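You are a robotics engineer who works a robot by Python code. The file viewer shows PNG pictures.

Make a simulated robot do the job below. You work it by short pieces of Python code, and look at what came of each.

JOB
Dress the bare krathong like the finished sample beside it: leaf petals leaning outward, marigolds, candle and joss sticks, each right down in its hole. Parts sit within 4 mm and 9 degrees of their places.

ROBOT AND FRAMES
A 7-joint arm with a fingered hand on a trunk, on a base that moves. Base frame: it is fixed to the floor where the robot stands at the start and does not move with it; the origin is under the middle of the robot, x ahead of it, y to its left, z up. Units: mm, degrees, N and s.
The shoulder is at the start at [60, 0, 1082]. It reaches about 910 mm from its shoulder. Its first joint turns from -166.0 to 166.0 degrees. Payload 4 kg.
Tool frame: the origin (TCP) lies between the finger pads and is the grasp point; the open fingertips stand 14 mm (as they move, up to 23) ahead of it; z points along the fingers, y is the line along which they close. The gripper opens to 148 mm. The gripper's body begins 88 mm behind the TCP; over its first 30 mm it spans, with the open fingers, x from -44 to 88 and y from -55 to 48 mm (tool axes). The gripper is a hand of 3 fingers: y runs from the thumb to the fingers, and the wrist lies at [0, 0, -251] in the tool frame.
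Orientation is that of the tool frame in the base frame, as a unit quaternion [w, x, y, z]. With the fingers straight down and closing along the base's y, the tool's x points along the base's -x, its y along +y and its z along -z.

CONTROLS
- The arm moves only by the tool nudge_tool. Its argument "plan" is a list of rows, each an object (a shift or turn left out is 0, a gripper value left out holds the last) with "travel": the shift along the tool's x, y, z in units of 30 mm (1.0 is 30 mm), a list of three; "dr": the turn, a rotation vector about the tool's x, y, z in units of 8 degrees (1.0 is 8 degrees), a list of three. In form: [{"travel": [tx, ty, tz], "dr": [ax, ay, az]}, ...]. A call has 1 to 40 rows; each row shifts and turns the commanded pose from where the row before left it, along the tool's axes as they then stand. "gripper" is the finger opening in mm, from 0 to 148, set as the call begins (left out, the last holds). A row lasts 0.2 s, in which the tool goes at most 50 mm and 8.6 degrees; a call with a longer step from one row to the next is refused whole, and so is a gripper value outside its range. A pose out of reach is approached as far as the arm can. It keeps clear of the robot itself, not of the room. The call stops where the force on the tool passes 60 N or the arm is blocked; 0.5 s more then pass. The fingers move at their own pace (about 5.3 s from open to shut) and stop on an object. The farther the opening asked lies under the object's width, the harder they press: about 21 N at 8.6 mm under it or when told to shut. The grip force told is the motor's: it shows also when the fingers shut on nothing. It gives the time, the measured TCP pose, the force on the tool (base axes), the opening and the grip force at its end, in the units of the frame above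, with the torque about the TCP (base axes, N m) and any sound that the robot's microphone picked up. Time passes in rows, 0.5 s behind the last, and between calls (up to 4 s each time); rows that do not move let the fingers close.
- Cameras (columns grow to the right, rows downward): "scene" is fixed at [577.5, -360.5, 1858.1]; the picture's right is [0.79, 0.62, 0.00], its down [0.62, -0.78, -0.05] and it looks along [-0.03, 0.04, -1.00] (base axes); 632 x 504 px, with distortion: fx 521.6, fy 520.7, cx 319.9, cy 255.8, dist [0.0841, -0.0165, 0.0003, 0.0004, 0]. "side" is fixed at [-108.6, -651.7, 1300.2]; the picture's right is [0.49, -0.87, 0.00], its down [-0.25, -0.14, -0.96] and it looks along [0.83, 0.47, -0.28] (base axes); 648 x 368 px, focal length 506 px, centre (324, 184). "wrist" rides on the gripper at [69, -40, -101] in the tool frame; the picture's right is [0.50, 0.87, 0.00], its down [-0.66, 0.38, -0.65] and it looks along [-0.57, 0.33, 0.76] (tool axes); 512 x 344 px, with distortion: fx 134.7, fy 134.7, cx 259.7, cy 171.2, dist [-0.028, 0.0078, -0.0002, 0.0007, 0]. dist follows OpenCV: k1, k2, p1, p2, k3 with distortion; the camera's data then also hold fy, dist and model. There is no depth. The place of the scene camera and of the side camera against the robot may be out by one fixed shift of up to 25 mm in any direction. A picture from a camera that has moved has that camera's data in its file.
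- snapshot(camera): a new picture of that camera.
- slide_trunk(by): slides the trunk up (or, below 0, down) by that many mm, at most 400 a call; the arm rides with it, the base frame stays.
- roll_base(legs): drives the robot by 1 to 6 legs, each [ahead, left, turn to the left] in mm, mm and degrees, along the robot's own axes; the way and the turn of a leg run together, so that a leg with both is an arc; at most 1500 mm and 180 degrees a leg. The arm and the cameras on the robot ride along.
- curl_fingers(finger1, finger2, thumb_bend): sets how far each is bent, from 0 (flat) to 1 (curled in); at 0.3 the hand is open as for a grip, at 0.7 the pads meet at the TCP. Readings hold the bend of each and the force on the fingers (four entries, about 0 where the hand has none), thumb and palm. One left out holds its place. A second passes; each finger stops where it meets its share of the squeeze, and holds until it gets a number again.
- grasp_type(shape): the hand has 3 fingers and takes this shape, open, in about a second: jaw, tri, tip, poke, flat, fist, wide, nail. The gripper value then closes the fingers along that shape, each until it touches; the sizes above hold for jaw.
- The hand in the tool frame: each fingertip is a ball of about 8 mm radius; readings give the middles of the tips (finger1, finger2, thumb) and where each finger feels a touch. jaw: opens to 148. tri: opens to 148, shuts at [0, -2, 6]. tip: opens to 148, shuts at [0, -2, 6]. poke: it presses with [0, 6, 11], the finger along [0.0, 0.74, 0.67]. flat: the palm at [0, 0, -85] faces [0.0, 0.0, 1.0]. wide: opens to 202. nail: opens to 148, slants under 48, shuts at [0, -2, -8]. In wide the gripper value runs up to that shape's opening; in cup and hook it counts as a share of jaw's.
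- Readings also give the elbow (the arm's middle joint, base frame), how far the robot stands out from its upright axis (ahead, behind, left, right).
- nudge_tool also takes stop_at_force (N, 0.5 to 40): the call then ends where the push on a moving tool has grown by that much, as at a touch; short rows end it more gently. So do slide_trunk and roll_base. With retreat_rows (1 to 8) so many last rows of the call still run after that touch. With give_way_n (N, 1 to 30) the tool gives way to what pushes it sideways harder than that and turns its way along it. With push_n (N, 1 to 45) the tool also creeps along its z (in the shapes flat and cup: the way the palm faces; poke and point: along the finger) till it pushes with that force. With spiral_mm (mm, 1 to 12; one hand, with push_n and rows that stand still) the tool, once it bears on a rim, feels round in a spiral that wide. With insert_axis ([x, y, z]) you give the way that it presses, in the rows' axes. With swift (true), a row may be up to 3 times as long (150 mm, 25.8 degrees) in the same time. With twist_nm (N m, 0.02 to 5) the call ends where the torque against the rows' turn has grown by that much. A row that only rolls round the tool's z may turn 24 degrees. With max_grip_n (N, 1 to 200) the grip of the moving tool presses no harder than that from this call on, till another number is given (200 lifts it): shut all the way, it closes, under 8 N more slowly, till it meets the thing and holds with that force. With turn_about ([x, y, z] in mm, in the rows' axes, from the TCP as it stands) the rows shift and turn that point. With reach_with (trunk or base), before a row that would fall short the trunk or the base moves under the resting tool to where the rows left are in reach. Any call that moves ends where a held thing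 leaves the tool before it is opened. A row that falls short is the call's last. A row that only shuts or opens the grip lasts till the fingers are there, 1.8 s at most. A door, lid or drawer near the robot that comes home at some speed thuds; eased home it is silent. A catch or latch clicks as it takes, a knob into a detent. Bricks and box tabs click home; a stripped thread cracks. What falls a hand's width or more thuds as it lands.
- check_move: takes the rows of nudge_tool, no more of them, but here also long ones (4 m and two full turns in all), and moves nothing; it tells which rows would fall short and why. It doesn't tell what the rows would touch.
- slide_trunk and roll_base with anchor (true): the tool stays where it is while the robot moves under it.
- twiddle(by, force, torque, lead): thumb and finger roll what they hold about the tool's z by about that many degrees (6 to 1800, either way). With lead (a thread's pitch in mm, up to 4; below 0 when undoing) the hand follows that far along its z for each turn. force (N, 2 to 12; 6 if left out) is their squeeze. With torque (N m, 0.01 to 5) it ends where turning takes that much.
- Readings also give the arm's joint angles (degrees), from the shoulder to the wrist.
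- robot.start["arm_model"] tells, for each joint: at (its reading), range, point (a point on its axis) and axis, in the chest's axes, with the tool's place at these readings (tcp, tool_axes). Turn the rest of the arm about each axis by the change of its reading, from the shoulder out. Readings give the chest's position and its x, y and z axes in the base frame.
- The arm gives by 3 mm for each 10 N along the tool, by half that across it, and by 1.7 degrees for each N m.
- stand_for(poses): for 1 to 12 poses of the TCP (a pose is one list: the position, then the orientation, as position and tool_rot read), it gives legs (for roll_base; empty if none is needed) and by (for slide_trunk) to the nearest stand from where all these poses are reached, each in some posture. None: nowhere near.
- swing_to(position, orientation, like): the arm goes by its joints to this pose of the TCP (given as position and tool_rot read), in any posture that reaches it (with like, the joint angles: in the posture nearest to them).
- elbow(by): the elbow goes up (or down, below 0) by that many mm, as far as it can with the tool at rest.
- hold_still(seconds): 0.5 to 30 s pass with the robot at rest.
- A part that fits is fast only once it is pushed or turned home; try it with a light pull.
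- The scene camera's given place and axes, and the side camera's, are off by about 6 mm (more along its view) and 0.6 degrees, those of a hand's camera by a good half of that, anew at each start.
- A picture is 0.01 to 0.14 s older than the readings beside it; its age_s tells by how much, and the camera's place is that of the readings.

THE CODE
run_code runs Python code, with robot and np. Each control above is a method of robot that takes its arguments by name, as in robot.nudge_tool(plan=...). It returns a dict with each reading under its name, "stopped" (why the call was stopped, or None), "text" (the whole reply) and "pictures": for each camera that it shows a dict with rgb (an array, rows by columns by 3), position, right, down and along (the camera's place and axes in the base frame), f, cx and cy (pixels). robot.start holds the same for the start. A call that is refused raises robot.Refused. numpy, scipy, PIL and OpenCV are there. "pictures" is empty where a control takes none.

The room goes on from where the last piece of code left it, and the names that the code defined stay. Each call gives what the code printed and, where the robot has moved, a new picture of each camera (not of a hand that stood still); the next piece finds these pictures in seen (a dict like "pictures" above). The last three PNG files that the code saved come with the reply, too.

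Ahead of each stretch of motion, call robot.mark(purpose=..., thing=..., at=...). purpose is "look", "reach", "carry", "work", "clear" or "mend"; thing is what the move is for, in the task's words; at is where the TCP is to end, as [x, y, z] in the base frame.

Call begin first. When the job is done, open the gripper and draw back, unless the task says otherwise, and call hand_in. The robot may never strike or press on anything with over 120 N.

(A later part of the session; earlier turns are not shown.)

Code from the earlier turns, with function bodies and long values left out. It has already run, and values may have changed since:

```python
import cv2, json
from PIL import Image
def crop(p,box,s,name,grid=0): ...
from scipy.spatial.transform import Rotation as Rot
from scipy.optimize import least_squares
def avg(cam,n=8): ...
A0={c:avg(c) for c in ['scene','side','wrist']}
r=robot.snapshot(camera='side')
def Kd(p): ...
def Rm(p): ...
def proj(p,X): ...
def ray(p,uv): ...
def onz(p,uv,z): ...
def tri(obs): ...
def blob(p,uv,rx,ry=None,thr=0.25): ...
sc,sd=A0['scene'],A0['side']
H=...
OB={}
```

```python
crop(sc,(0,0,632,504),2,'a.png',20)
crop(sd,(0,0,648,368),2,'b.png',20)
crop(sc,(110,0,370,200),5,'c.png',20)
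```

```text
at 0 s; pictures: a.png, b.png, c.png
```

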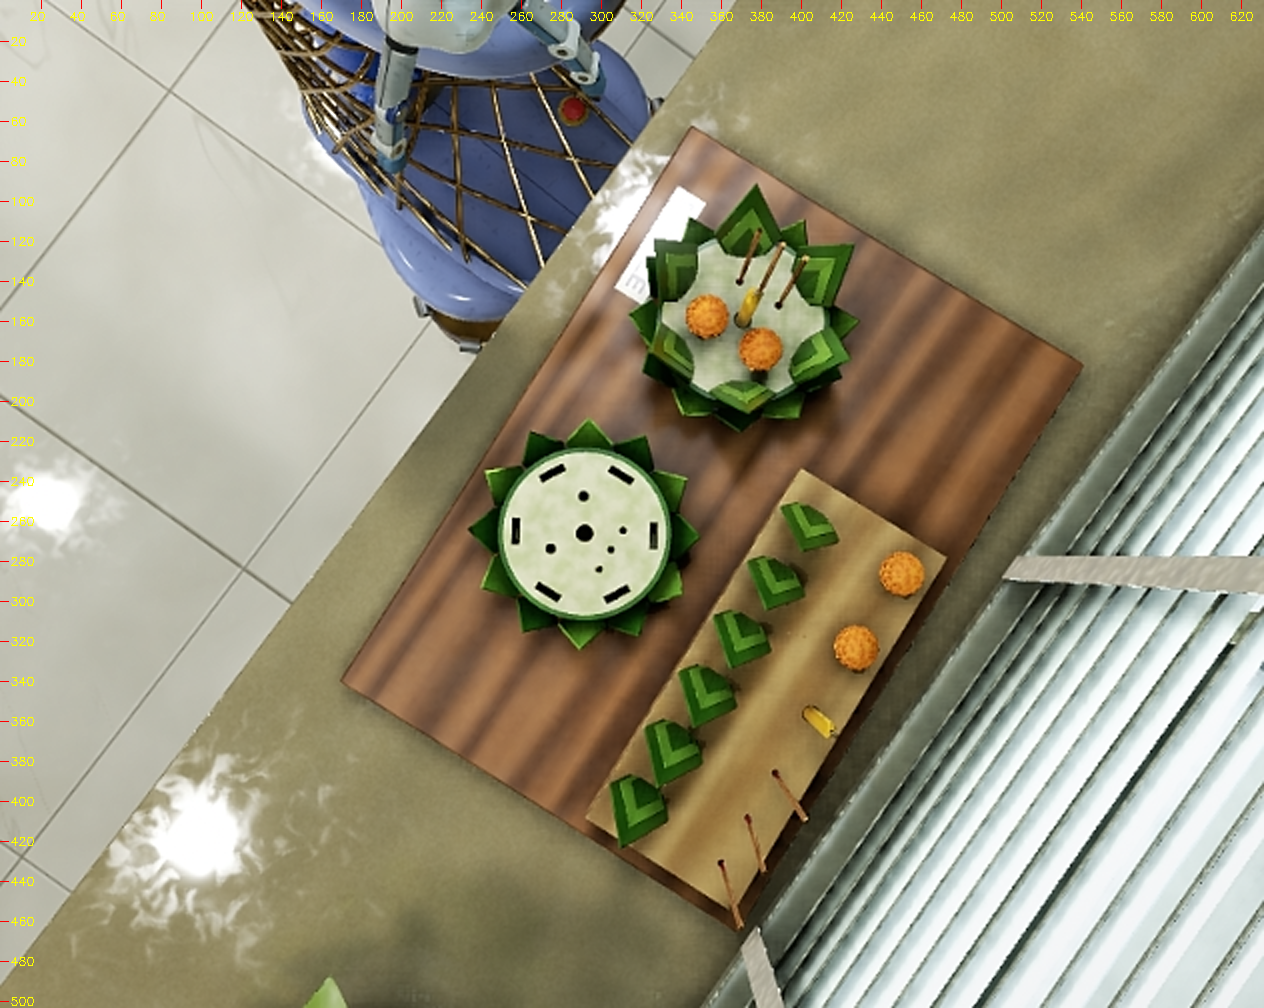

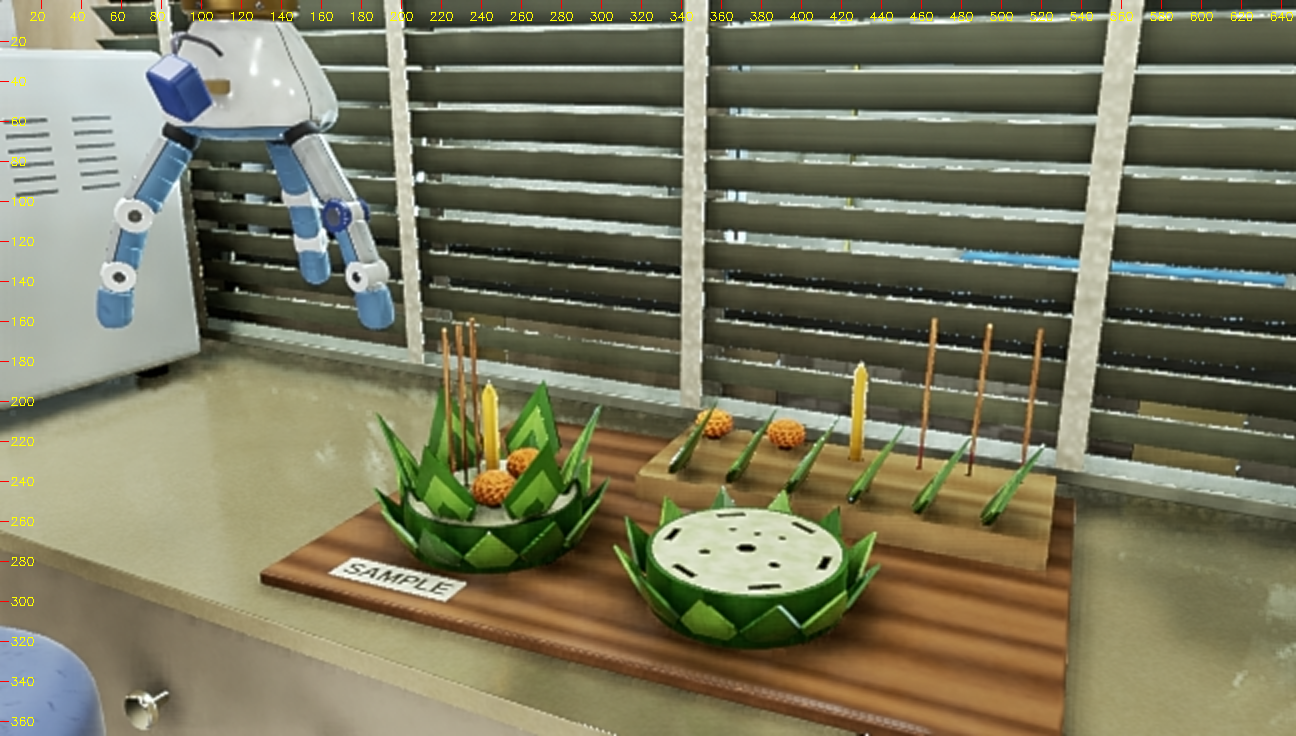

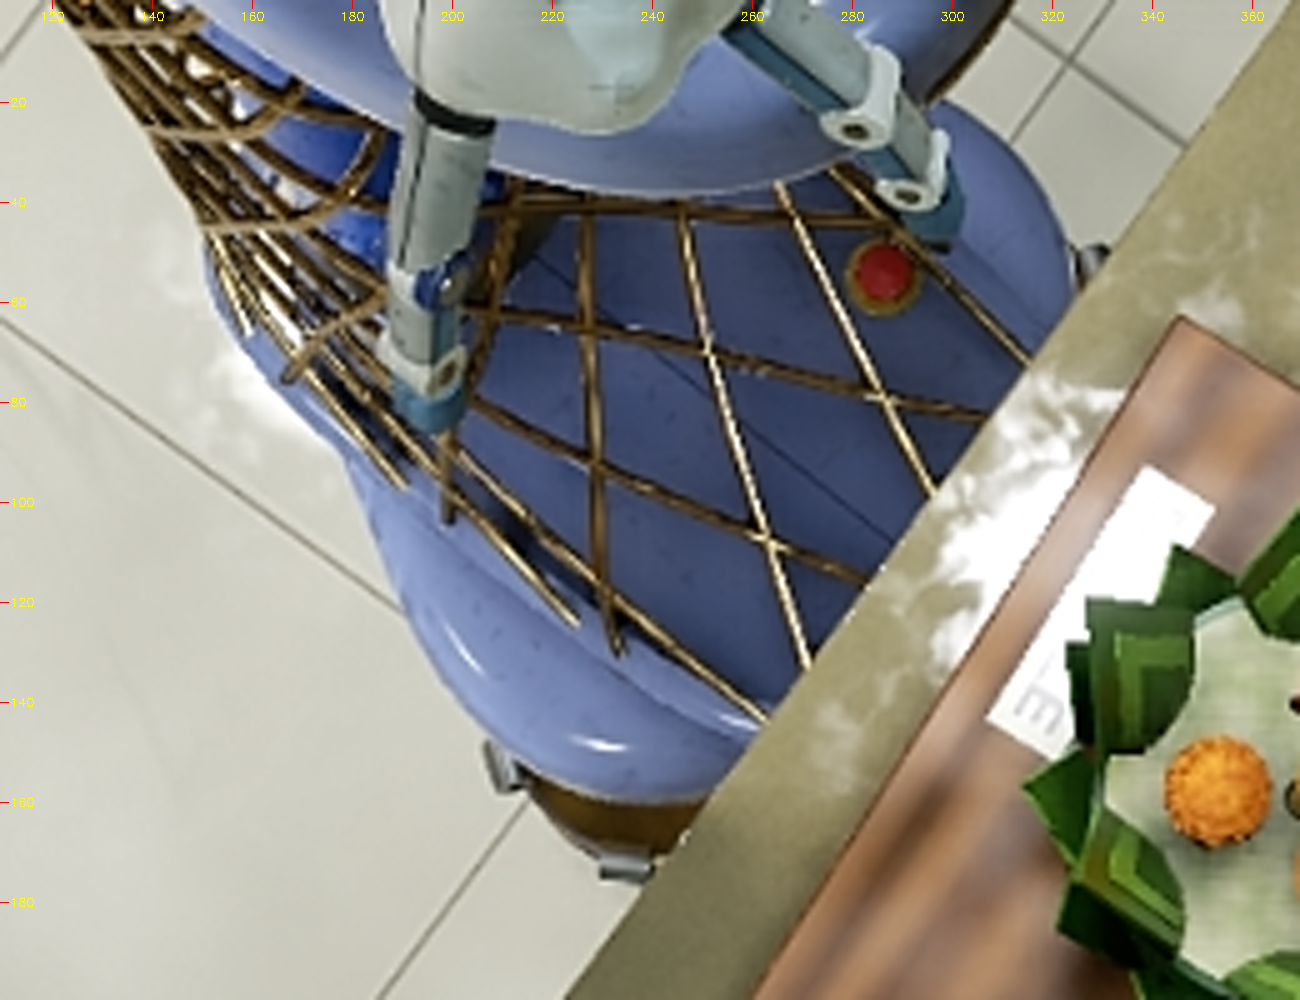

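```python
def ob(k,**kw):
    OB.setdefault(k,{}).update({a:np.array(b,float) for a,b in kw.items()})
ob('RA',scene=(400.2,233.8),side=(318.2,236.2));ob('RC',scene=(292.3,408.4),side=(524,266.2));ob('RD',scene=(366.4,455.4),side=(527.7,237.8))
for i,(a,b) in enumerate([((401.2,275.6),(358,200)),((382.5,304.7),(387.7,204)),((364.8,333.9),(419,208.2)),((346,363.6),(451.7,212.5)),((328.1,393.5),(485.6,217.2)),((309.6,423.9),(521.7,221.7))]): ob('pt%d'%i,scene=a,side=b)
ob('pt5',w0=(71.5,177.5));ob('pt4',w0=(94,184))
ob('MA',scene=(450.4,286.3),side=(356.8,211),w0=(189,205.2));ob('MB',scene=(427.5,323.3),side=(392.7,216.2))
ob('ch',scene=(404.8,356.4),side=(427.3,229.3));ob('ct',scene=(415.5,365),side=(430.2,182.2))
for i,(a,b,c,d) in enumerate([((387.1,386),(459,233.5),(402.1,409),(466.8,158.8)),((373.1,408.1),(483.8,236.8),(381.1,434.6),(494.3,161.5)),((359.9,430.8),(510,240.5),(369.8,462.5),(519.7,164))]):
    ob('kh%d'%i,scene=a,side=b);ob('kt%d'%i,scene=c,side=d)
ob('kt0',w0=(103.3,224.8));ob('kt1',w0=(83,221))
ob('B0',scene=(345.6,62.5),side=(130,286.3),w0=(287.5,149));ob('B1',scene=(541,182),w0=(245,214.5));ob('B2',scene=(170,340),w0=(35,51))
ob('SM1',scene=(353,157.5),side=(246.5,243.2),w0=(227.8,171));ob('SM2',scene=(380,174.2),side=(263,231.5),w0=(223.5,182.8))
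ob('s3',w0=(139.2,126));ob('s4',w0=(129.3,138.8));ob('s1',w0=(176,153.5))
ob('L0',scene=(338.8,92.4),side=(163.5,286.2),w0=(267,156.7));ob('L1',scene=(306.6,143.2),side=(223,300),w0=(236,136.7));ob('L2',scene=(352.6,101.3),side=(176,278.7),w0=(266.5,156.7))
OB['L0']['w0']=np.array([269.8,149.2])
# sample petal tips
for i,(a,b) in enumerate([((377.8,91),(187.3,205.5)),((426.8,121.6),(221,189)),((424.8,179),(271.3,189.3)),((374,206.3),(300,202)),((323.5,175.5),(274.3,219)),((326.7,119),(212.5,222))]): ob('st%d'%i,scene=a,side=b)
ob('Sct',scene=(376.5,146),side=(244,192))
WP={'w0':A0['wrist']}
def pose(r):
    q=r['tool_rot']; return np.array(r['position'],float),Rot.from_quat([q[1],q[2],q[3],q[0]]).as_matrix()
p_,R_=pose(robot.start); FT=p_+np.array(robot.start['fingertips'])@R_.T
KN=[('side',FT[0],(57,155),1.5),('side',FT[1],(157.3,134.5),1.5),('side',FT[2],(187.5,155.8),1.5),('scene',FT[1],(295,42.5),2),('scene',FT[2],(195.5,79.5),2)]
def adj(p,dp,dr,local=False):
    q=dict(p); R=Rm(p); q['position']=p['position']+(dp@R if local else dp)
    R2=Rot.from_rotvec(np.radians(dr)).as_matrix()@R; q['right'],q['down'],q['along']=R2; return q
CAL=np.zeros(21)
def cams(c):
    C={'scene':adj(sc,c[0:3]+c[3:6],c[6:9]),'side':adj(sd,c[0:3]+c[9:12],c[12:15])}
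    for k,p in WP.items(): C[k]=adj(p,c[15:18],c[18:21],True)
    return C
KH=list(H.keys())
def BA():
    global CAL,X,C
    keys=[k for k in OB if len(OB[k])>1]; C=cams(CAL)
    X0=np.array([tri([(C[c],uv) for c,uv in OB[k].items()])[0] for k in keys])
    idx={c:[i for i,k in enumerate(keys) if c in OB[k]] for c in C}
    uv={c:np.array([OB[keys[i]][c] for i in idx[c]]) for c in C}
    sg={c:np.array([(0.2 if c[0]!='w' else 0.4) if keys[i] in KH else 0.6 for i in idx[c]]) for c in C}
    ik=[keys.index(k) for k in KH]; ir=[keys.index(k) for k in ['RA','RC','RD','ch','kh0','kh1','kh2']]
    ip=[keys.index('pt%d'%i) for i in range(6)]; ib=[keys.index(k) for k in ['B0','B1','B2','L0','L1','L2']]
    def f(v):
        c=v[:21];Y=v[21:].reshape(-1,3);C=cams(c)
        r=[c[0:3]/14,c[3:6]/4,c[6:9]/.4,c[9:12]/4,c[12:15]/.4,c[15:18]/2,c[18:21]/.22]
        for k in C:
            if idx[k]: r.append(((proj(C[k],Y[idx[k]])-uv[k])/sg[k][:,None]).ravel())
        for k,P,u,s in KN: r.append((proj(C[k],P)[0]-u)/s)
        for ii,s in ((ik,.1),(ir,.3),(ip,.7),(ib,.7)): r.append((Y[ii,2]-Y[ii,2].mean())/s)
        return np.concatenate(r)
    s=least_squares(f,np.r_[CAL,X0.ravel()],loss='soft_l1')
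    CAL=s.x[:21];X=dict(zip(keys,s.x[21:].reshape(-1,3)));C=cams(CAL)
    print('cal',CAL.reshape(-1,3).round(2).tolist(),'cost',s.cost)
    return s
s=BA()
for k in X: print(k,X[k],{c:(proj(C[c],X[k])[0]-u).round(1).tolist() for c,u in OB[k].items()})
for k,P,u,s_ in KN: print(k,proj(C[k],P)[0]-u)
zb=X['B0'][2]
print('counter edge',onz(C['scene'],[(3,495),(146,301),(240,175),(367,0)],zb-12),onz(C['side'],[(0,265),(300,362)],zb-12))
print('blind',tri([(C['scene'],(501,287)),(C['side'],(349.5,203))]),tri([(C['scene'],(378,464)),(C['side'],(528,233))]))
print('wheel',onz(C['scene'],[(234,174),(208,152),(328,50)],70))
```

```text
cal [[-3.95, 7.59, -14.75], [-0.92, 0.31, 0.64], [0.14, -0.13, 0.32], [0.59, 0.24, -1.57], [-0.03, 0.24, 0.11], [3.56, 0.75, -0.19], [0.08, 0.14, -0.05]] cost 29.568449332183146
c [ 522.39 -363.9   939.21] {'scene': [0.0, 0.0], 'side': [-0.0, 0.1]}
m1 [ 501.51 -339.36  939.19] {'scene': [-0.0, 0.0], 'side': [-0.0, -0.0]}
m2 [ 507.69 -392.47  939.21] {'scene': [0.0, -0.0], 'side': [0.0, 0.1]}
j1 [ 546.92 -341.12  939.22] {'scene': [0.1, -0.1], 'side': [0.1, 0.1]}
j2 [ 549.09 -360.83  939.2 ] {'scene': [-0.0, -0.0], 'side': [-0.0, -0.0]}
j3 [ 551.66 -380.49  939.18] {'scene': [-0.1, 0.0], 'side': [-0.1, -0.2]}
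s0 [ 570.61 -328.47  939.19] {'scene': [-0.1, 0.4], 'side': [-0.3, -0.1]}
s1 [ 515.45 -304.55  939.21] {'scene': [0.0, -0.0], 'side': [0.1, 0.0], 'w0': [0.4, -0.0]}
s2 [ 467.66 -340.1   939.2 ] {'scene': [0.0, -0.0], 'side': [0.0, 0.0]}
s3 [ 474.43 -399.36  939.2 ] {'scene': [-0.0, 0.1], 'side': [-0.1, -0.0], 'w0': [0.1, -0.2]}
s4 [ 529.35 -423.13  939.19] {'scene': [-0.1, -0.1], 'side': [0.1, -0.1], 'w0': [0.3, 0.1]}
s5 [ 577.06 -387.64  939.21] {'scene': [0.1, -0.1], 'side': [0.1, 0.0]}
RA [ 635.63 -200.95  925.68] {'scene': [-0.1, 0.4], 'side': [-0.4, -0.0]}
RC [ 676.6  -555.32  925.77] {'scene': [0.2, 0.2], 'side': [-0.1, 4.2]}
RD [ 824.26 -537.87  925.63] {'scene': [-0.3, 0.2], 'side': [-0.2, -0.6]}
pt0 [ 673.61 -264.12  995.73] {'scene': [0.1, -0.3], 'side': [0.3, -0.0]}
pt1 [ 679.09 -319.95  995.8 ] {'scene': [0.1, -0.3], 'side': [0.4, 0.1]}
pt2 [ 685.87 -374.98  995.72] {'scene': [0.0, -0.1], 'side': [0.2, -0.1]}
pt3 [ 691.53 -430.78  995.83] {'scene': [0.1, -0.3], 'side': [0.3, 0.1]}
pt4 [ 698.28 -485.73  995.88] {'scene': [0.1, -0.2], 'side': [0.6, -0.2], 'w0': [0.4, -0.3]}
pt5 [ 704.68 -540.41  995.57] {'scene': [0.3, -0.7], 'side': [0.2, 0.2], 'w0': [-0.9, 0.8]}
MA [ 757.37 -220.97  941.27] {'scene': [-0.1, 0.0], 'side': [0.1, -0.1], 'w0': [0.4, 0.0]}
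MB [ 765.85 -295.24  940.86] {'scene': [0.0, -0.0], 'side': [0.1, 0.0]}
ch [ 773.25 -364.18  925.63] {'scene': [-0.1, -0.1], 'side': [0.1, -0.6]}
ct [ 774.39 -363.28 1018.29] {'scene': [-0.1, 0.2], 'side': [-0.2, 0.0]}
kh0 [ 780.55 -423.32  925.65] {'scene': [-0.1, -0.0], 'side': [0.0, -0.2]}
kt0 [ 785.47 -424.8  1068.52] {'scene': [-0.1, 0.1], 'side': [-0.1, -0.0], 'w0': [0.1, 0.0]}
kh1 [ 784.96 -467.93  925.7 ] {'scene': [0.1, 0.0], 'side': [-0.0, 0.2]}
kt1 [ 783.91 -472.44 1069.47] {'scene': [0.0, 0.3], 'side': [-0.7, 0.1], 'w0': [-0.3, -0.1]}
kh2 [ 790.8  -512.62  925.7 ] {'scene': [-0.1, 0.3], 'side': [-0.3, 0.2]}
kt2 [ 795.42 -513.74 1067.85] {'scene': [-0.1, 0.2], 'side': [-0.3, 0.0]}
B0 [363.95 -12.77 898.45] {'scene': [-0.4, 0.2], 'side': [-0.3, -0.3], 'w0': [-0.2, 1.1]}
B1 [775.93  34.22 898.65] {'scene': [-0.0, -0.2], 'w0': [-0.7, 0.6]}
B2 [ 433.16 -601.67  898.62] {'scene': [0.5, -0.2], 'w0': [-0.3, -0.0]}
SM1 [ 488.64 -152.61  955.85] {'scene': [-0.0, -0.0], 'side': [0.1, -0.0], 'w0': [0.2, 0.0]}
SM2 [ 542.66 -146.38  956.44] {'scene': [-0.0, -0.1], 'side': [0.3, -0.1], 'w0': [0.2, -0.1]}
L0 [388.78 -62.26 899.01] {'scene': [0.1, -0.1], 'side': [0.2, 0.4], 'w0': [0.1, 0.1]}
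L1 [ 401.95 -172.34  899.17] {'scene': [0.4, 0.5], 'side': [-0.4, 0.4], 'w0': [-0.1, -0.2]}
L2 [418.46 -58.96 898.8 ] {'scene': [0.2, -0.3], 'side': [0.1, 0.0], 'w0': [-0.7, -0.3]}
st0 [ 458.47  -56.99 1013.48] {'scene': [-0.0, -0.2], 'side': [0.2, 0.0]}
st1 [ 550.85  -48.42 1016.11] {'scene': [-0.0, 0.1], 'side': [-0.1, -0.0]}
st2 [ 605.38 -120.95 1012.06] {'scene': [0.0, -0.2], 'side': [0.2, 0.0]}
st3 [ 569.2  -205.88 1012.41] {'scene': [0.0, -0.1], 'side': [0.1, 0.0]}
st4 [ 475.7  -218.37 1014.56] {'scene': [-0.0, 0.4], 'side': [-0.4, -0.1]}
st5 [ 422.46 -143.17 1012.86] {'scene': [-0.0, 0.0], 'side': [-0.0, -0.0]}
Sct [ 513.28 -132.74 1033.71] {'scene': [0.0, -0.3], 'side': [0.4, 0.1]}
side [0.13 0.34]
side [ 0.33 -0.27]
side [-0.45  0.07]
scene [ 0.72 -2.19]
scene [ 0.27 -0.94]
counter edge [[ 377.28 -983.65  886.45]
 [ 352.44 -578.1   886.45]
 [ 339.59 -292.46  886.45]
 [ 321.    106.48  886.45]] [[ 316.37  272.71  886.45]
 [ 348.8  -344.19  886.45]]
blind (array([ 829.1 , -166.48,  928.07]), array([1.01, 1.01])) (array([ 848.6 , -535.66,  925.11]), array([0.54, 0.54]))
wheel [[ 122.83 -251.28   70.  ]
 [   6.94 -247.72   70.  ]
 [ 108.04  282.29   70.  ]]
at 0 s; pictures: none, as the robot has not moved
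```

```python
w=C['w0']
crop(A0['wrist'],(230,0,380,160),7,'a.png',10)
for z in (100,200,300): print(z,onz(w,[(260,38),(263,55),(268,68),(275,78),(283,86),(292,90),(301,93),(310,89)],z).round(0).tolist())
print('knob',tri([(w,(311,134)),(C['side'],(70,354.5))]))
print('knob2',onz(w,(261,107),790))
for z in (800,900,950): print('torso',z,onz(w,[(312,50),(311,80),(318,105),(332,120),(380,124),(420,102)],z).round(0).tolist())
# blind tape planes
def plane(p,a,b):
    n=np.cross(ray(p,a),ray(p,b)); return n/np.linalg.norm(n),p['position']
def hit(p,uv,pl):
    v=ray(p,uv); return p['position']+v*((pl[1]-p['position'])@pl[0])/(v@pl[0])
pl=plane(C['side'],(350.5,200),(353.5,0))
print([hit(C['scene'],u,pl) for u in [(502,288.5),(560,295),(631,303.5)]])
print('rail',onz(C['scene'],[(632,105),(510,272),(375,466),(350,502)],925))
q=[0,0,1,0]
print(robot.stand_for(poses=[[795,-514,1060]+q,[757,-221,945]+q,[522,-364,1020]+q])['text'])
print(robot.stand_for(poses=[[766,-295,945]+q,[757,-221,945]+q,[774,-364,1030]+q,[522,-364,1020]+q])['text'])
```

```text
100 [[133.0, -247.0, 100.0], [194.0, -189.0, 100.0], [236.0, -123.0, 100.0], [260.0, -49.0, 100.0], [272.0, 31.0, 100.0], [259.0, 105.0, 100.0], [240.0, 178.0, 100.0], [186.0, 218.0, 100.0]]
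200 [[140.0, -243.0, 200.0], [195.0, -190.0, 200.0], [234.0, -130.0, 200.0], [256.0, -62.0, 200.0], [267.0, 11.0, 200.0], [255.0, 79.0, 200.0], [238.0, 145.0, 200.0], [188.0, 182.0, 200.0]]
300 [[146.0, -239.0, 300.0], [197.0, -191.0, 300.0], [232.0, -137.0, 300.0], [252.0, -75.0, 300.0], [261.0, -9.0, 300.0], [251.0, 53.0, 300.0], [235.0, 112.0, 300.0], [190.0, 146.0, 300.0]]
knob (array([312.49,  91.8 , 766.45]), array([1.18, 1.18]))
knob2 [ 320.19 -134.08  790.  ]
torso 800 [[131.0, -92.0, 800.0], [181.0, -48.0, 800.0], [221.0, 20.0, 800.0], [231.0, 97.0, 800.0], [154.0, 256.0, 800.0], [49.0, 295.0, 800.0]]
torso 900 [[148.0, -115.0, 900.0], [187.0, -81.0, 900.0], [218.0, -28.0, 900.0], [227.0, 33.0, 900.0], [166.0, 158.0, 900.0], [83.0, 188.0, 900.0]]
torso 950 [[157.0, -127.0, 950.0], [191.0, -97.0, 950.0], [217.0, -52.0, 950.0], [224.0, 1.0, 950.0], [172.0, 108.0, 950.0], [101.0, 135.0, 950.0]]
[array([ 821.8 , -173.59,  962.69]), array([ 850.44, -158.95, 1100.28]), array([ 878.89, -144.46, 1209.56])]
rail [[ 808.36  223.    925.  ]
 [ 825.63 -134.54  925.  ]
 [ 846.81 -542.03  925.  ]
 [ 849.74 -614.88  925.  ]]
legs: None
by: None
legs: None
by: None
at 0 s; pictures: scene, wrist, side, a.png
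```

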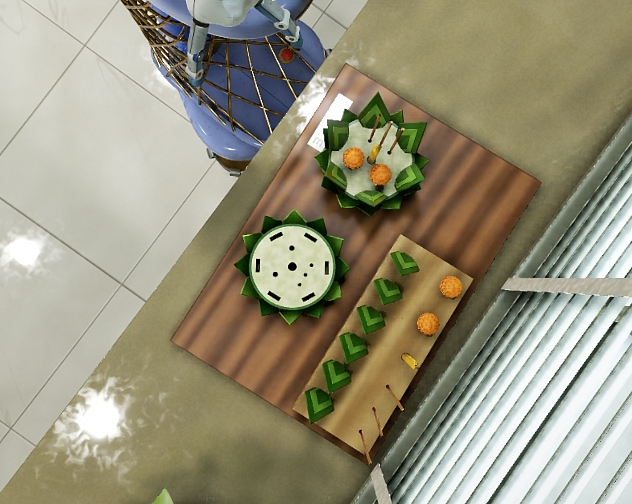

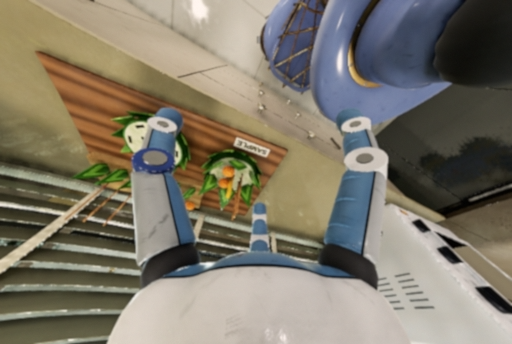

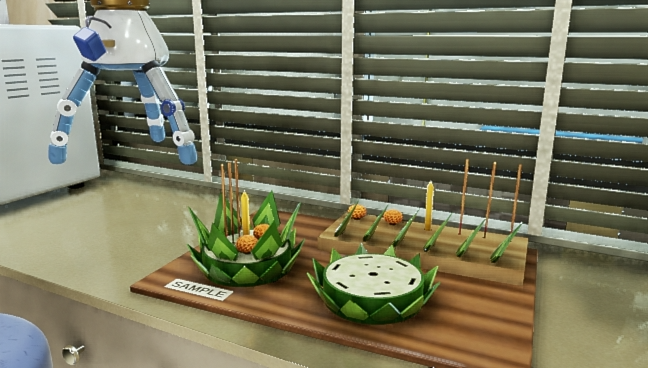

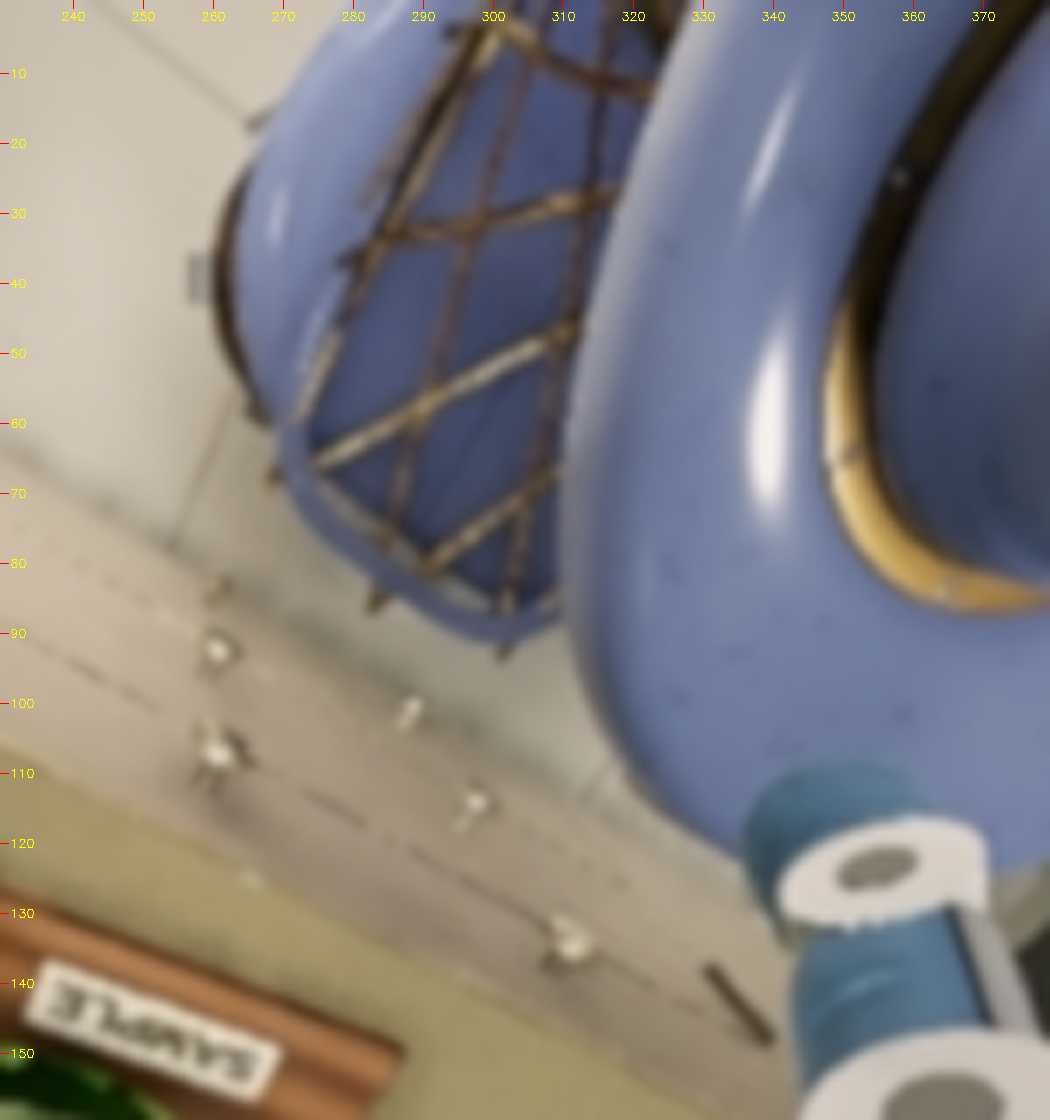

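```python
for z in (0,100): print('cab bottom',z,onz(w,[(150,12),(180,32),(200,46),(230,66),(253,78),(330,124)],z).round(0).tolist())
print('gap top',onz(w,(178,77),860),'edge',onz(w,[(30,-2),(100,34),(178,79),(230,107),(266,126)],886).round(0).tolist())
pl=(np.array([1,0.05,0]),np.array([312.5,92,766]))
print('knobs',[hit(w,u,pl).round(0).tolist() for u in [(261,107),(261,92.5),(261,83.5),(297.7,114),(288.5,101)]])
def quat(R):
    q=Rot.from_matrix(R).as_quat(); return [float(q[3]),float(q[0]),float(q[1]),float(q[2])]
def Rz(a): return Rot.from_euler('z',a,degrees=True).as_matrix()
def az(a): return np.array([np.cos(np.radians(a)),np.sin(np.radians(a)),0])
EZ=np.array([0,0,1.]); RD=np.diag([-1.,1,-1])
def ori(cam_az,lean=0,lean_az=180):
    # hand down, camera toward cam_az, wrist leaning toward lean_az
    return Rot.from_rotvec(np.radians(lean)*np.cross(EZ,az(lean_az))).as_matrix()@Rz(cam_az-210)@RD
for P in ([795,-514,1040],[774,-364,1030],[757,-221,975],[700,-525,990]):
    for l in (0,5,10,15,20,30):
        print(P,l,robot.stand_for(poses=[P+quat(ori(180,l))])['text'].replace('\n',' '))
def rows_between(p0,R0,p1,R1):
    return {'travel':(R0.T@(np.array(p1)-p0)/30).tolist(),'dr':(np.degrees(Rot.from_matrix(R0.T@R1).as_rotvec())/8).tolist()}
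for d in (620,640,650,655,660,665):
    P=np.array([60,0,1082.])+az(-30)*np.sqrt(d*d-150**2)+[0,0,150-251]
    print(d,robot.check_move(plan=[rows_between(p_,R_,P,RD)])['text'])
```

```text
cab bottom 0 [[367.0, -903.0, 0.0], [365.0, -727.0, 0.0], [368.0, -594.0, 0.0], [369.0, -370.0, 0.0], [351.0, -184.0, 0.0], [305.0, 626.0, 0.0]]
cab bottom 100 [[354.0, -847.0, 100.0], [352.0, -686.0, 100.0], [356.0, -563.0, 100.0], [357.0, -356.0, 100.0], [339.0, -186.0, 100.0], [297.0, 561.0, 100.0]]
gap top [ 345.18 -360.55  860.  ] edge [[348.0, -584.0, 886.0], [339.0, -497.0, 886.0], [341.0, -350.0, 886.0], [338.0, -219.0, 886.0], [335.0, -109.0, 886.0]]
knobs [[324.0, -132.0, 775.0], [324.0, -131.0, 532.0], [324.0, -129.0, 247.0], [313.0, 86.0, 537.0], [313.0, 75.0, 291.0]]
[795, -514, 1040] 0 legs: None by: None
[795, -514, 1040] 5 legs: None by: None
[795, -514, 1040] 10 legs: None by: None
[795, -514, 1040] 15 legs: [[75.0, -525.0, 0.0]] by: 0.0
[795, -514, 1040] 20 legs: [[75.0, -450.0, 0.0]] by: 0.0
[795, -514, 1040] 30 legs: [[75.0, -450.0, 0.0]] by: 0.0
[774, -364, 1030] 0 legs: None by: None
[774, -364, 1030] 5 legs: None by: None
[774, -364, 1030] 10 legs: [[75.0, -375.0, 0.0]] by: 0.0
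[774, -364, 1030] 15 legs: [[75.0, -375.0, 0.0]] by: 0.0
[774, -364, 1030] 20 legs: [[75.0, -375.0, 0.0]] by: 0.0
[774, -364, 1030] 30 legs: [[75.0, -375.0, 0.0]] by: 0.0
[757, -221, 975] 0 legs: None by: None
[757, -221, 975] 5 legs: None by: None
[757, -221, 975] 10 legs: [[75.0, -375.0, 0.0]] by: 0.0
[757, -221, 975] 15 legs: [[75.0, -375.0, 0.0]] by: 0.0
[757, -221, 975] 20 legs: [[75.0, -375.0, 0.0]] by: 0.0
[757, -221, 975] 30 legs: [[75.0, -375.0, 0.0]] by: 0.0
[700, -525, 990] 0 legs: [[75.0, -450.0, 0.0]] by: 0.0
[700, -525, 990] 5 legs: [[75.0, -450.0, 0.0]] by: 0.0
[700, -525, 990] 10 legs: [[75.0, -450.0, 0.0]] by: 0.0
[700, -525, 990] 15 legs: [[75.0, -450.0, 0.0]] by: 0.0
[700, -525, 990] 20 legs: [[75.0, -375.0, 0.0]] by: 0.0
[700, -525, 990] 30 legs: [[75.0, -375.0, 0.0]] by: 0.0
620 every row is in reach
fingertips at the last pose, as now bent (base frame): [[509.0, -260.0, 975.0], [651.0, -260.0, 975.0], [580.0, -383.0, 975.0]]
640 every row is in reach
fingertips at the last pose, as now bent (base frame): [[527.0, -270.0, 975.0], [669.0, -270.0, 975.0], [598.0, -393.0, 975.0]]
650 every row is in reach
fingertips at the last pose, as now bent (base frame): [[536.0, -275.0, 975.0], [678.0, -275.0, 975.0], [607.0, -398.0, 975.0]]
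655 every row is in reach
fingertips at the last pose, as now bent (base frame): [[540.0, -278.0, 975.0], [682.0, -278.0, 975.0], [611.0, -401.0, 975.0]]
660 every row is in reach
fingertips at the last pose, as now bent (base frame): [[544.0, -280.0, 975.0], [686.0, -280.0, 975.0], [615.0, -403.0, 975.0]]
665 every row is in reach
fingertips at the last pose, as now bent (base frame): [[549.0, -283.0, 975.0], [691.0, -283.0, 975.0], [620.0, -406.0, 975.0]]
at 0 s; pictures: scene, wrist, side
```

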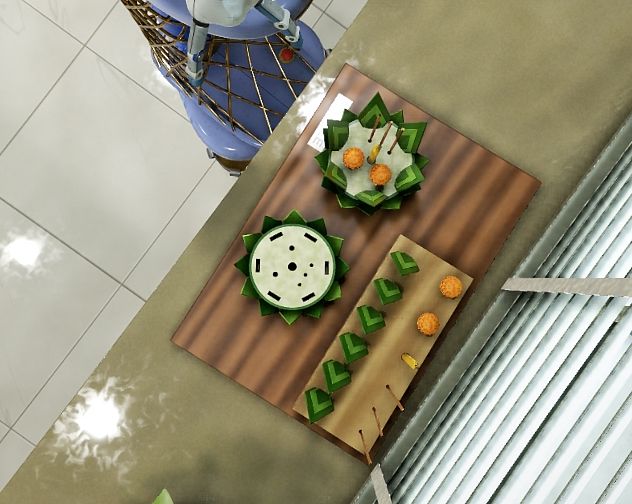

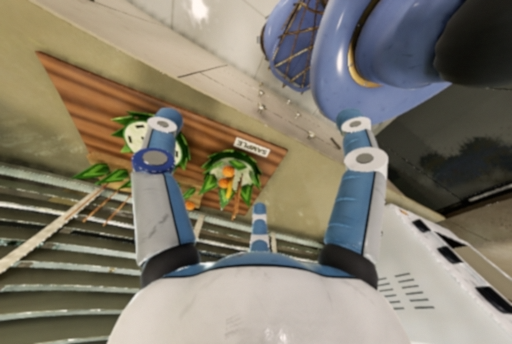

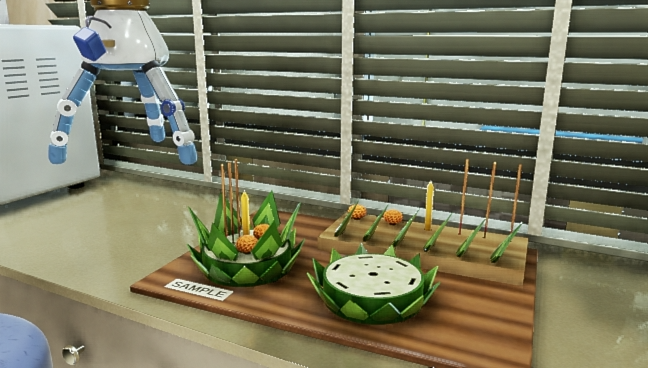

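```python
for dz in (0,150):
  for d in (660,665,670,675,680):
    P=np.array([60,0,1082.])+az(-30)*np.sqrt(d*d-dz**2)+[0,0,dz-251]
    print(dz,d,robot.check_move(plan=[rows_between(p_,R_,P,RD)])['text'].split('fingertips')[0])
tips=np.array([X['pt%d'%i] for i in range(6)])
dd=np.polyfit(np.arange(6),tips,1); print(dd,np.linalg.norm(dd[0]),np.degrees(np.arctan2(dd[0][1],dd[0][0])))
SH=[((389.7,252.9),(419.3,269.8)),((373.1,280.1),(402.3,297.3)),((355.9,307.3),(385.4,324.8)),((338.4,335.5),(368.1,352.8)),((321.5,363.3),(351,380.8)),((304.1,391.4),(333.8,409.3))]
e=az(-83.5);t=az(6.5)
for i,(a,b) in enumerate(SH):
    A,B=onz(C['scene'],[a,b],945); m=(A+B)/2-tips[i]; print(i,np.linalg.norm(A-B),np.degrees(np.arctan2(*(B-A)[1::-1])),m@e,m@t)
for k in range(6):
    v=X['s%d'%k]-X['c']; print(k,np.linalg.norm(v),np.degrees(np.arctan2(v[1],v[0])))
st=np.array([X['st%d'%i] for i in range(6)]); print(st.mean(0),np.linalg.norm(st-st.mean(0),axis=1))
crop(sd,(445,205,535,275),14,'a.png',5)
crop(sd,(320,192,430,255),12,'b.png',5)
```

```text
0 660 every row is in reach

0 665 every row is in reach

0 670 would fall short: row 1 (row 1: the arm is stretched; short by 4.0 mm and 0.0 degrees; no clear posture reaches the last pose from here; it does with the base 100.0 mm ahead and 0.0 to the left; it does with the tool turned by [0.0, -15.0, 0.0] degrees about the base axes; with reach_with the robot looks for a place from which the rows are in reach)

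0 675 would fall short: row 1 (row 1: the arm is stretched; short by 11.0 mm and 0.0 degrees; no clear posture reaches the last pose from here; it does with the base 100.0 mm ahead and 0.0 to the left; it does with the tool turned by [-11.0, -11.0, 0.0] degrees about the base axes; with reach_with the robot looks for a place from which the rows are in reach)

0 680 would fall short: row 1 (row 1: the arm is stretched; short by 17.0 mm and 0.0 degrees; no clear posture reaches the last pose from here; it does with the base 100.0 mm ahead and 0.0 to the left; it does with the tool turned by [-11.0, -11.0, 0.0] degrees about the base axes; with reach_with the robot looks for a place from which the rows are in reach)

150 660 every row is in reach

150 665 every row is in reach

150 670 would fall short: row 1 (row 1: the arm is stretched; short by 7.0 mm and 0.0 degrees; the last pose is in reach with the trunk moved by 50.0 mm; with reach_with the robot looks for a place from which the rows are in reach)

150 675 would fall short: row 1 (row 1: the arm is stretched; short by 13.0 mm and 0.0 degrees; the last pose is in reach with the trunk moved by 50.0 mm; with reach_with the robot looks for a place from which the rows are in reach)

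150 680 would fall short: row 1 (row 1: the arm is stretched; short by 19.0 mm and 0.0 degrees; no clear posture reaches the last pose from here; it does with the base 100.0 mm ahead and 0.0 to the left; it does with the tool turned by [-11.0, -11.0, 0.0] degrees about the base axes; with reach_with the robot looks for a place from which the rows are in reach)

[[   6.24  -55.27   -0.01]
 [ 673.23 -264.48  995.78]] 55.62477825255082 -83.5542483564764
0 58.30256946607816 8.565702415332327 -28.022193599691768 -1.3427682721085574
1 57.85856713071052 7.943347990359449 -28.735216536157154 -0.18510414826232838
2 58.41449265132576 7.925105263467618 -28.82297024258565 -0.8709530942057041
3 58.35513938131885 8.54373088797234 -28.490516462528692 -0.26247618746952467
4 58.00978745678839 8.241368418551376 -28.555629052768552 -0.5289776166093968
5 58.3822335773424 7.996839071443583 -28.03652002822447 -0.6346869261916904
0 59.83669048112432 36.309039580009724
1 59.759311089779 96.67082719069379
2 59.68088864002854 156.49707522449037
3 59.65068105455288 -143.52164065783722
4 59.63560981886117 -83.29836478024136
5 59.59391758724982 -23.4741947384746
[ 513.68 -132.3  1013.58] [93.38 91.78 92.41 92.19 94.08 91.87]
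at 0 s; pictures: scene, wrist, side, a.png, b.png
```

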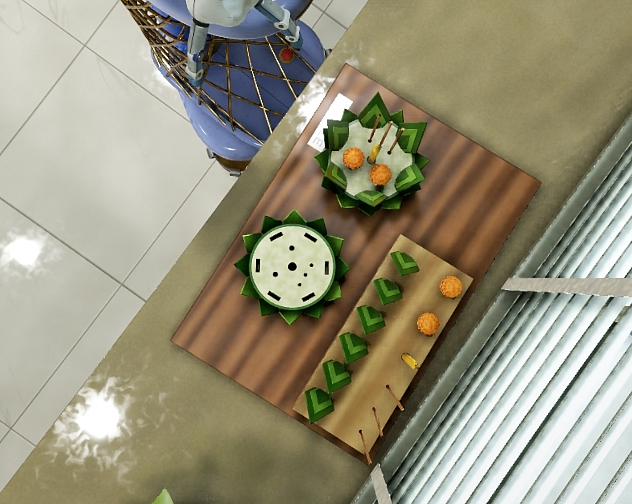

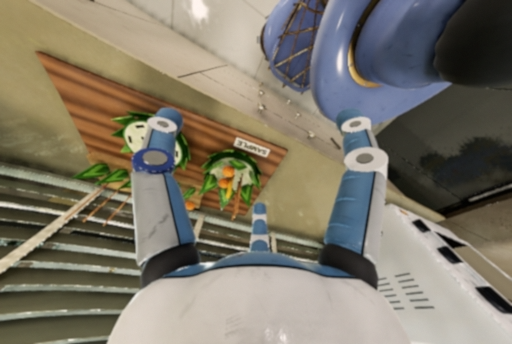

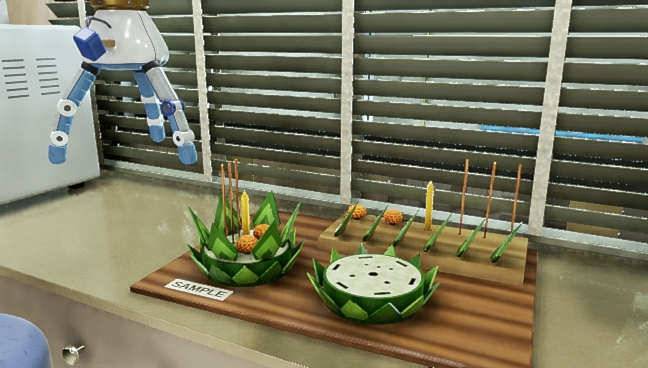

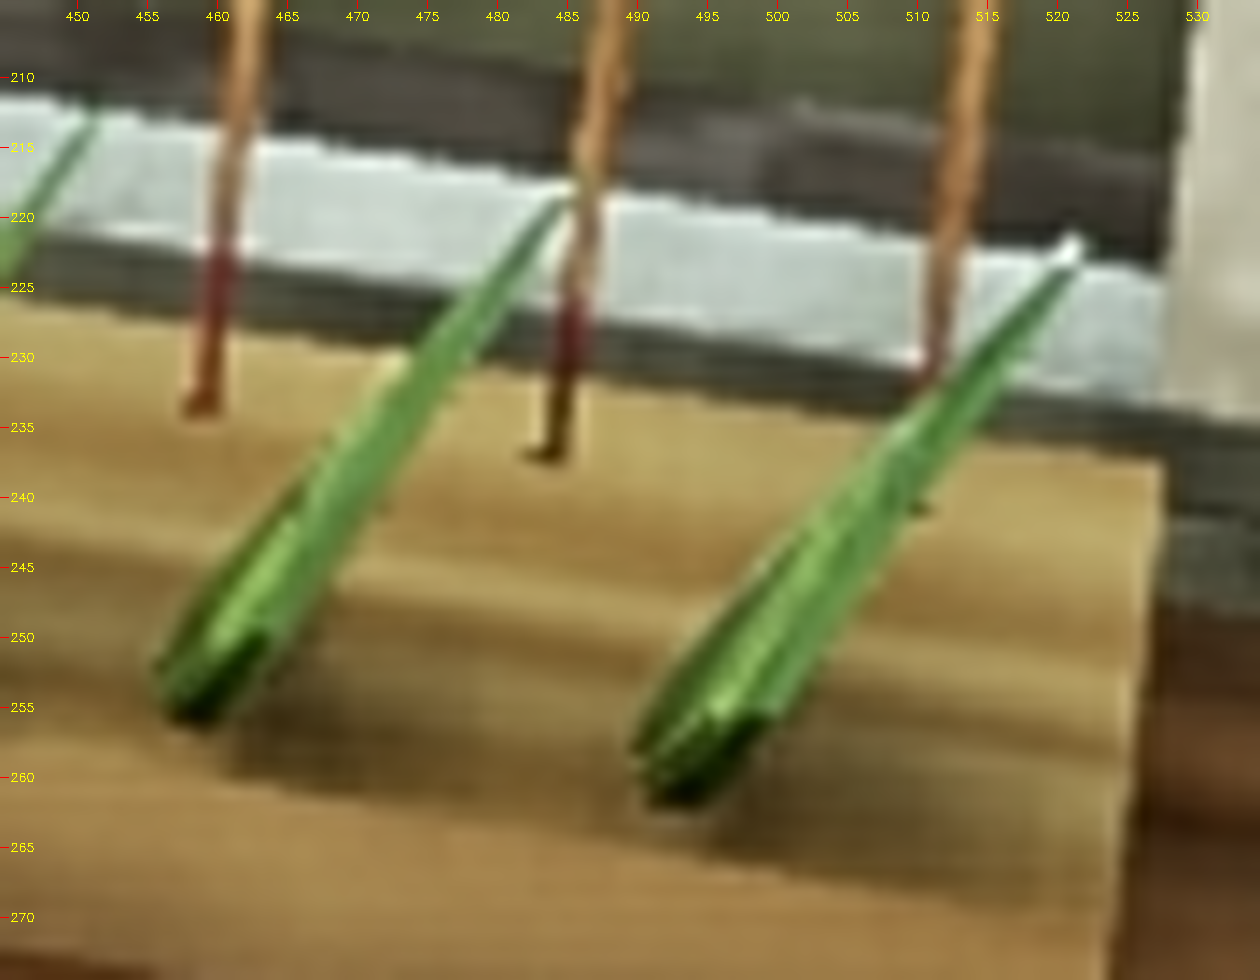

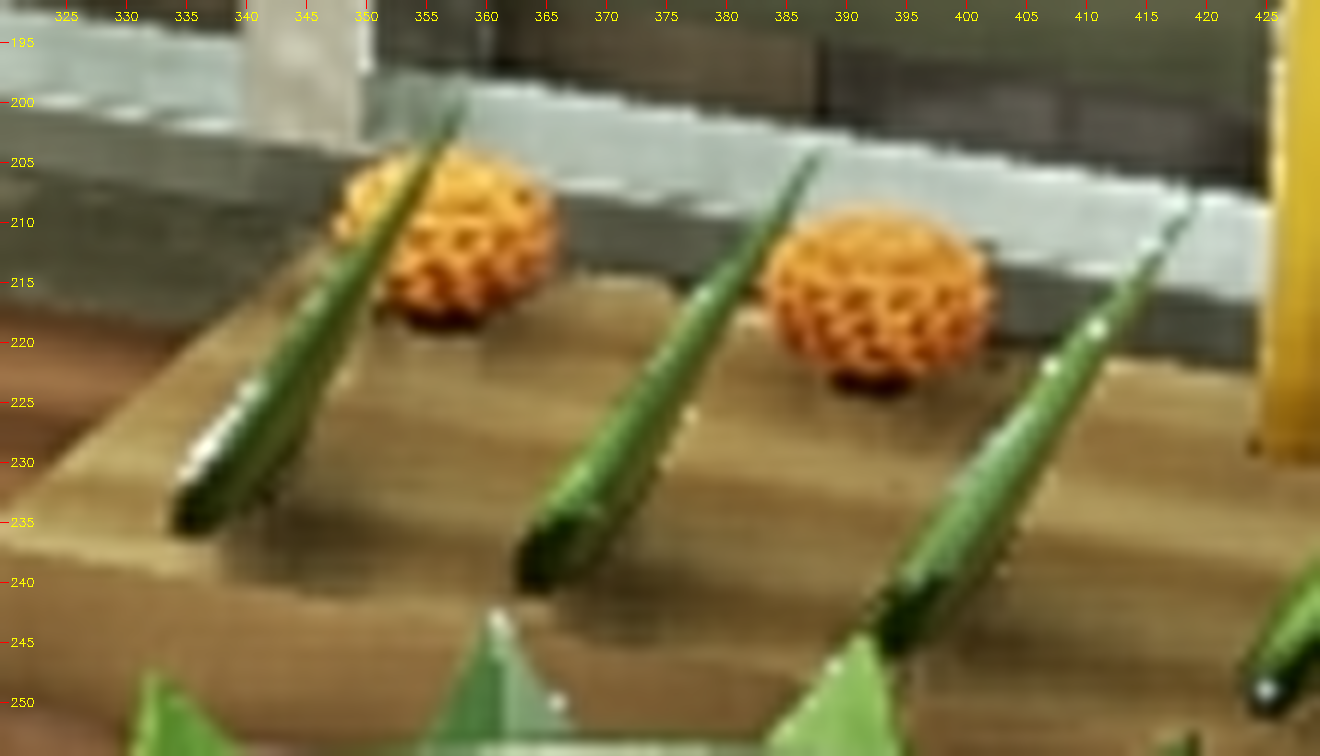

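```python
LOG=[]
def show(r):
    global LAST
    LAST=r; LOG.append({k:v for k,v in r.items() if k!='pictures'})
    print('|',r['stopped'],'t',r['t'],'p',r['position'],'F',r['contact_force'],'w',r['grip_width'],'ff',r['finger forces'],'j',r['joint angles'])
    return r
robot.mark(purpose='reach',thing='leaf petal',at=[355,-559,1163])
r=show(robot.roll_base(legs=[[10,-220,0],[63,-175,0]]))
print(r['text'])
```

```text
| None t 3.5 p [353.9, -562.0, 1162.4] F [-0.1, 0.4, 0.2] w 147.7 ff [0.0, 0.0, 0.0, 0.1, 0.0, 0.0] j [22.7, -15.3, -11.0, 111.9, -2.9, 83.1, -123.0]
t: 3.5
position: [353.9, -562.0, 1162.4]
tool_rot: [0.0, 0.001, 1.0, 0.0]
contact_force: [-0.1, 0.4, 0.2]
torque: [-0.04, -0.02, 0.05]
grip_width: 147.7
finger_force: 0.1
shape: jaw
bend: [0.3, 0.3, 0.3]
finger forces: [0.0, 0.0, 0.0, 0.1, 0.0, 0.0]
fingertips: [[71.0, 41.4, 6.1], [-70.8, 41.0, 6.3], [0.3, -81.6, 6.6]]
joint angles: [22.7, -15.3, -11.0, 111.9, -2.9, 83.1, -123.0]
elbow: [83.3, -383.7, 1415.8]
trunk travel left (down, up): [-517.0, 73.0]
robot x, y, heading: [77.6, -402.4, 0.2]
stands out: [362.0, 321.0, 331.0, 321.0]
chest position: [75.1, -397.4, 1081.6]
chest axes: [[1.0, -0.0014, 0.0001], [0.0014, 1.0, -0.0001], [-0.0001, 0.0001, 1.0]]
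at 3 s; pictures: scene, wrist, side
```

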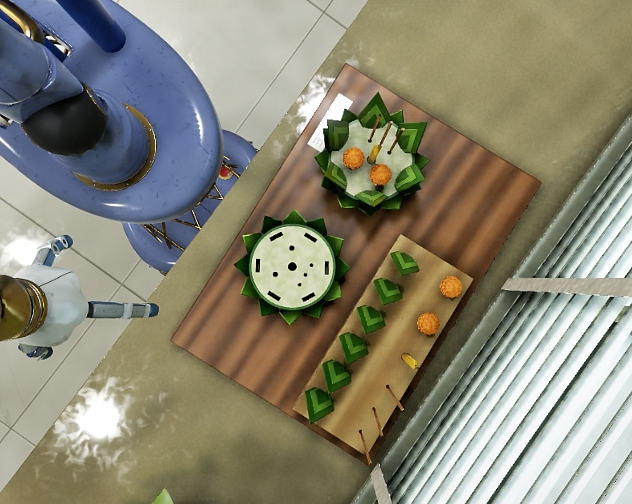

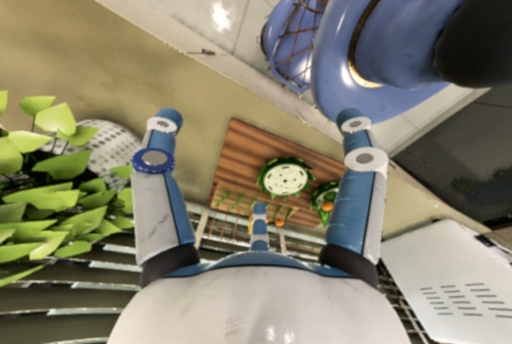

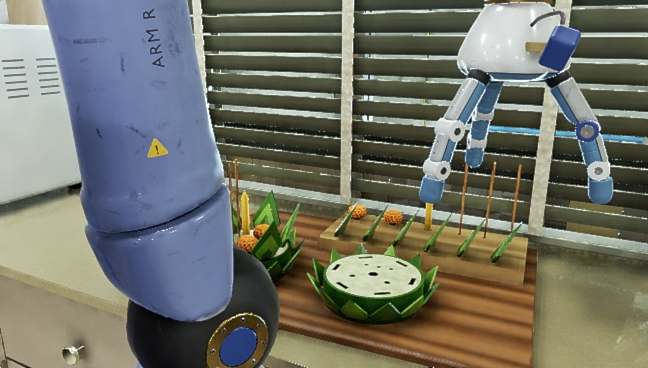

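```python
A1={c:avg(c,6 if c=='wrist' else 2) for c in ['scene','side','wrist']}
WP['w1']=A1['wrist']; C=cams(CAL); S={0:robot.start,1:LAST}
print(A1['wrist']['position'],seen['wrist']['position'])
def over(p,cam,pts,box,s,name,grid=10,lines=()):
    c=crop(p,box,s,name,grid)
    f=lambda u:(int(round((u[0]-box[0]+.5)*s)),int(round((u[1]-box[1]+.5)*s)))
    if len(pts):
        for u in proj(cam,pts):
            if np.all(np.abs(u)<3000): cv2.drawMarker(c,f(u),(255,0,255),cv2.MARKER_CROSS,9,1)
    for L in lines:
        U=proj(cam,L)
        for a,b in zip(U[:-1],U[1:]):
            if np.all(np.abs([a,b])<3000): cv2.line(c,f(a),f(b),(255,0,255),1)
    Image.fromarray(c).save(name); return c
p1,R1=pose(LAST); FT1=p1+np.array(LAST['fingertips'])@R1.T
over(A1['wrist'],C['w1'],list(X.values()),(190,100,350,250),7,'a.png')
over(A1['side'],C['side'],FT1,(405,80,625,215),6,'b.png')
over(A1['scene'],C['scene'],FT1,(0,225,170,370),7,'c.png')
print('leaf',tri([(C['scene'],(165,488)),(C['w1'],(133,169))]),tri([(C['scene'],(165,488)),(C['w1'],(128,180))]))
print('pot',onz(C['w1'],[(110,155),(143,150),(95,119)],886))
for z in (1000,1100,1200): print(z,onz(C['w1'],[(133,169),(133,200),(135,228),(118,190),(100,127),(92,150),(110,215),(90,240)],z).round(0).tolist())
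```

```text
[ 285.6 -602.5 1264. ] [ 285.6 -602.5 1264. ]
leaf (array([ 586.23, -743.35, 1038.94]), array([6.71, 6.71])) (array([ 585.31, -731.5 , 1068.65]), array([8.82, 8.82]))
pot [[ 762.04 -921.97  886.  ]
 [ 681.37 -820.59  886.  ]
 [ 631.91 -941.27  886.  ]]
1000 [[642.0, -778.0, 1000.0], [799.0, -784.0, 1000.0], [1025.0, -787.0, 1000.0], [764.0, -822.0, 1000.0], [543.0, -833.0, 1000.0], [622.0, -860.0, 1000.0], [953.0, -866.0, 1000.0], [1287.0, -988.0, 1000.0]]
1100 [[507.0, -710.0, 1100.0], [604.0, -714.0, 1100.0], [745.0, -716.0, 1100.0], [582.0, -738.0, 1100.0], [445.0, -744.0, 1100.0], [494.0, -761.0, 1100.0], [700.0, -765.0, 1100.0], [908.0, -841.0, 1100.0]]
1200 [[372.0, -643.0, 1200.0], [410.0, -644.0, 1200.0], [465.0, -645.0, 1200.0], [401.0, -654.0, 1200.0], [347.0, -656.0, 1200.0], [367.0, -663.0, 1200.0], [447.0, -664.0, 1200.0], [529.0, -694.0, 1200.0]]
at 3 s; pictures: a.png, b.png, c.png
```

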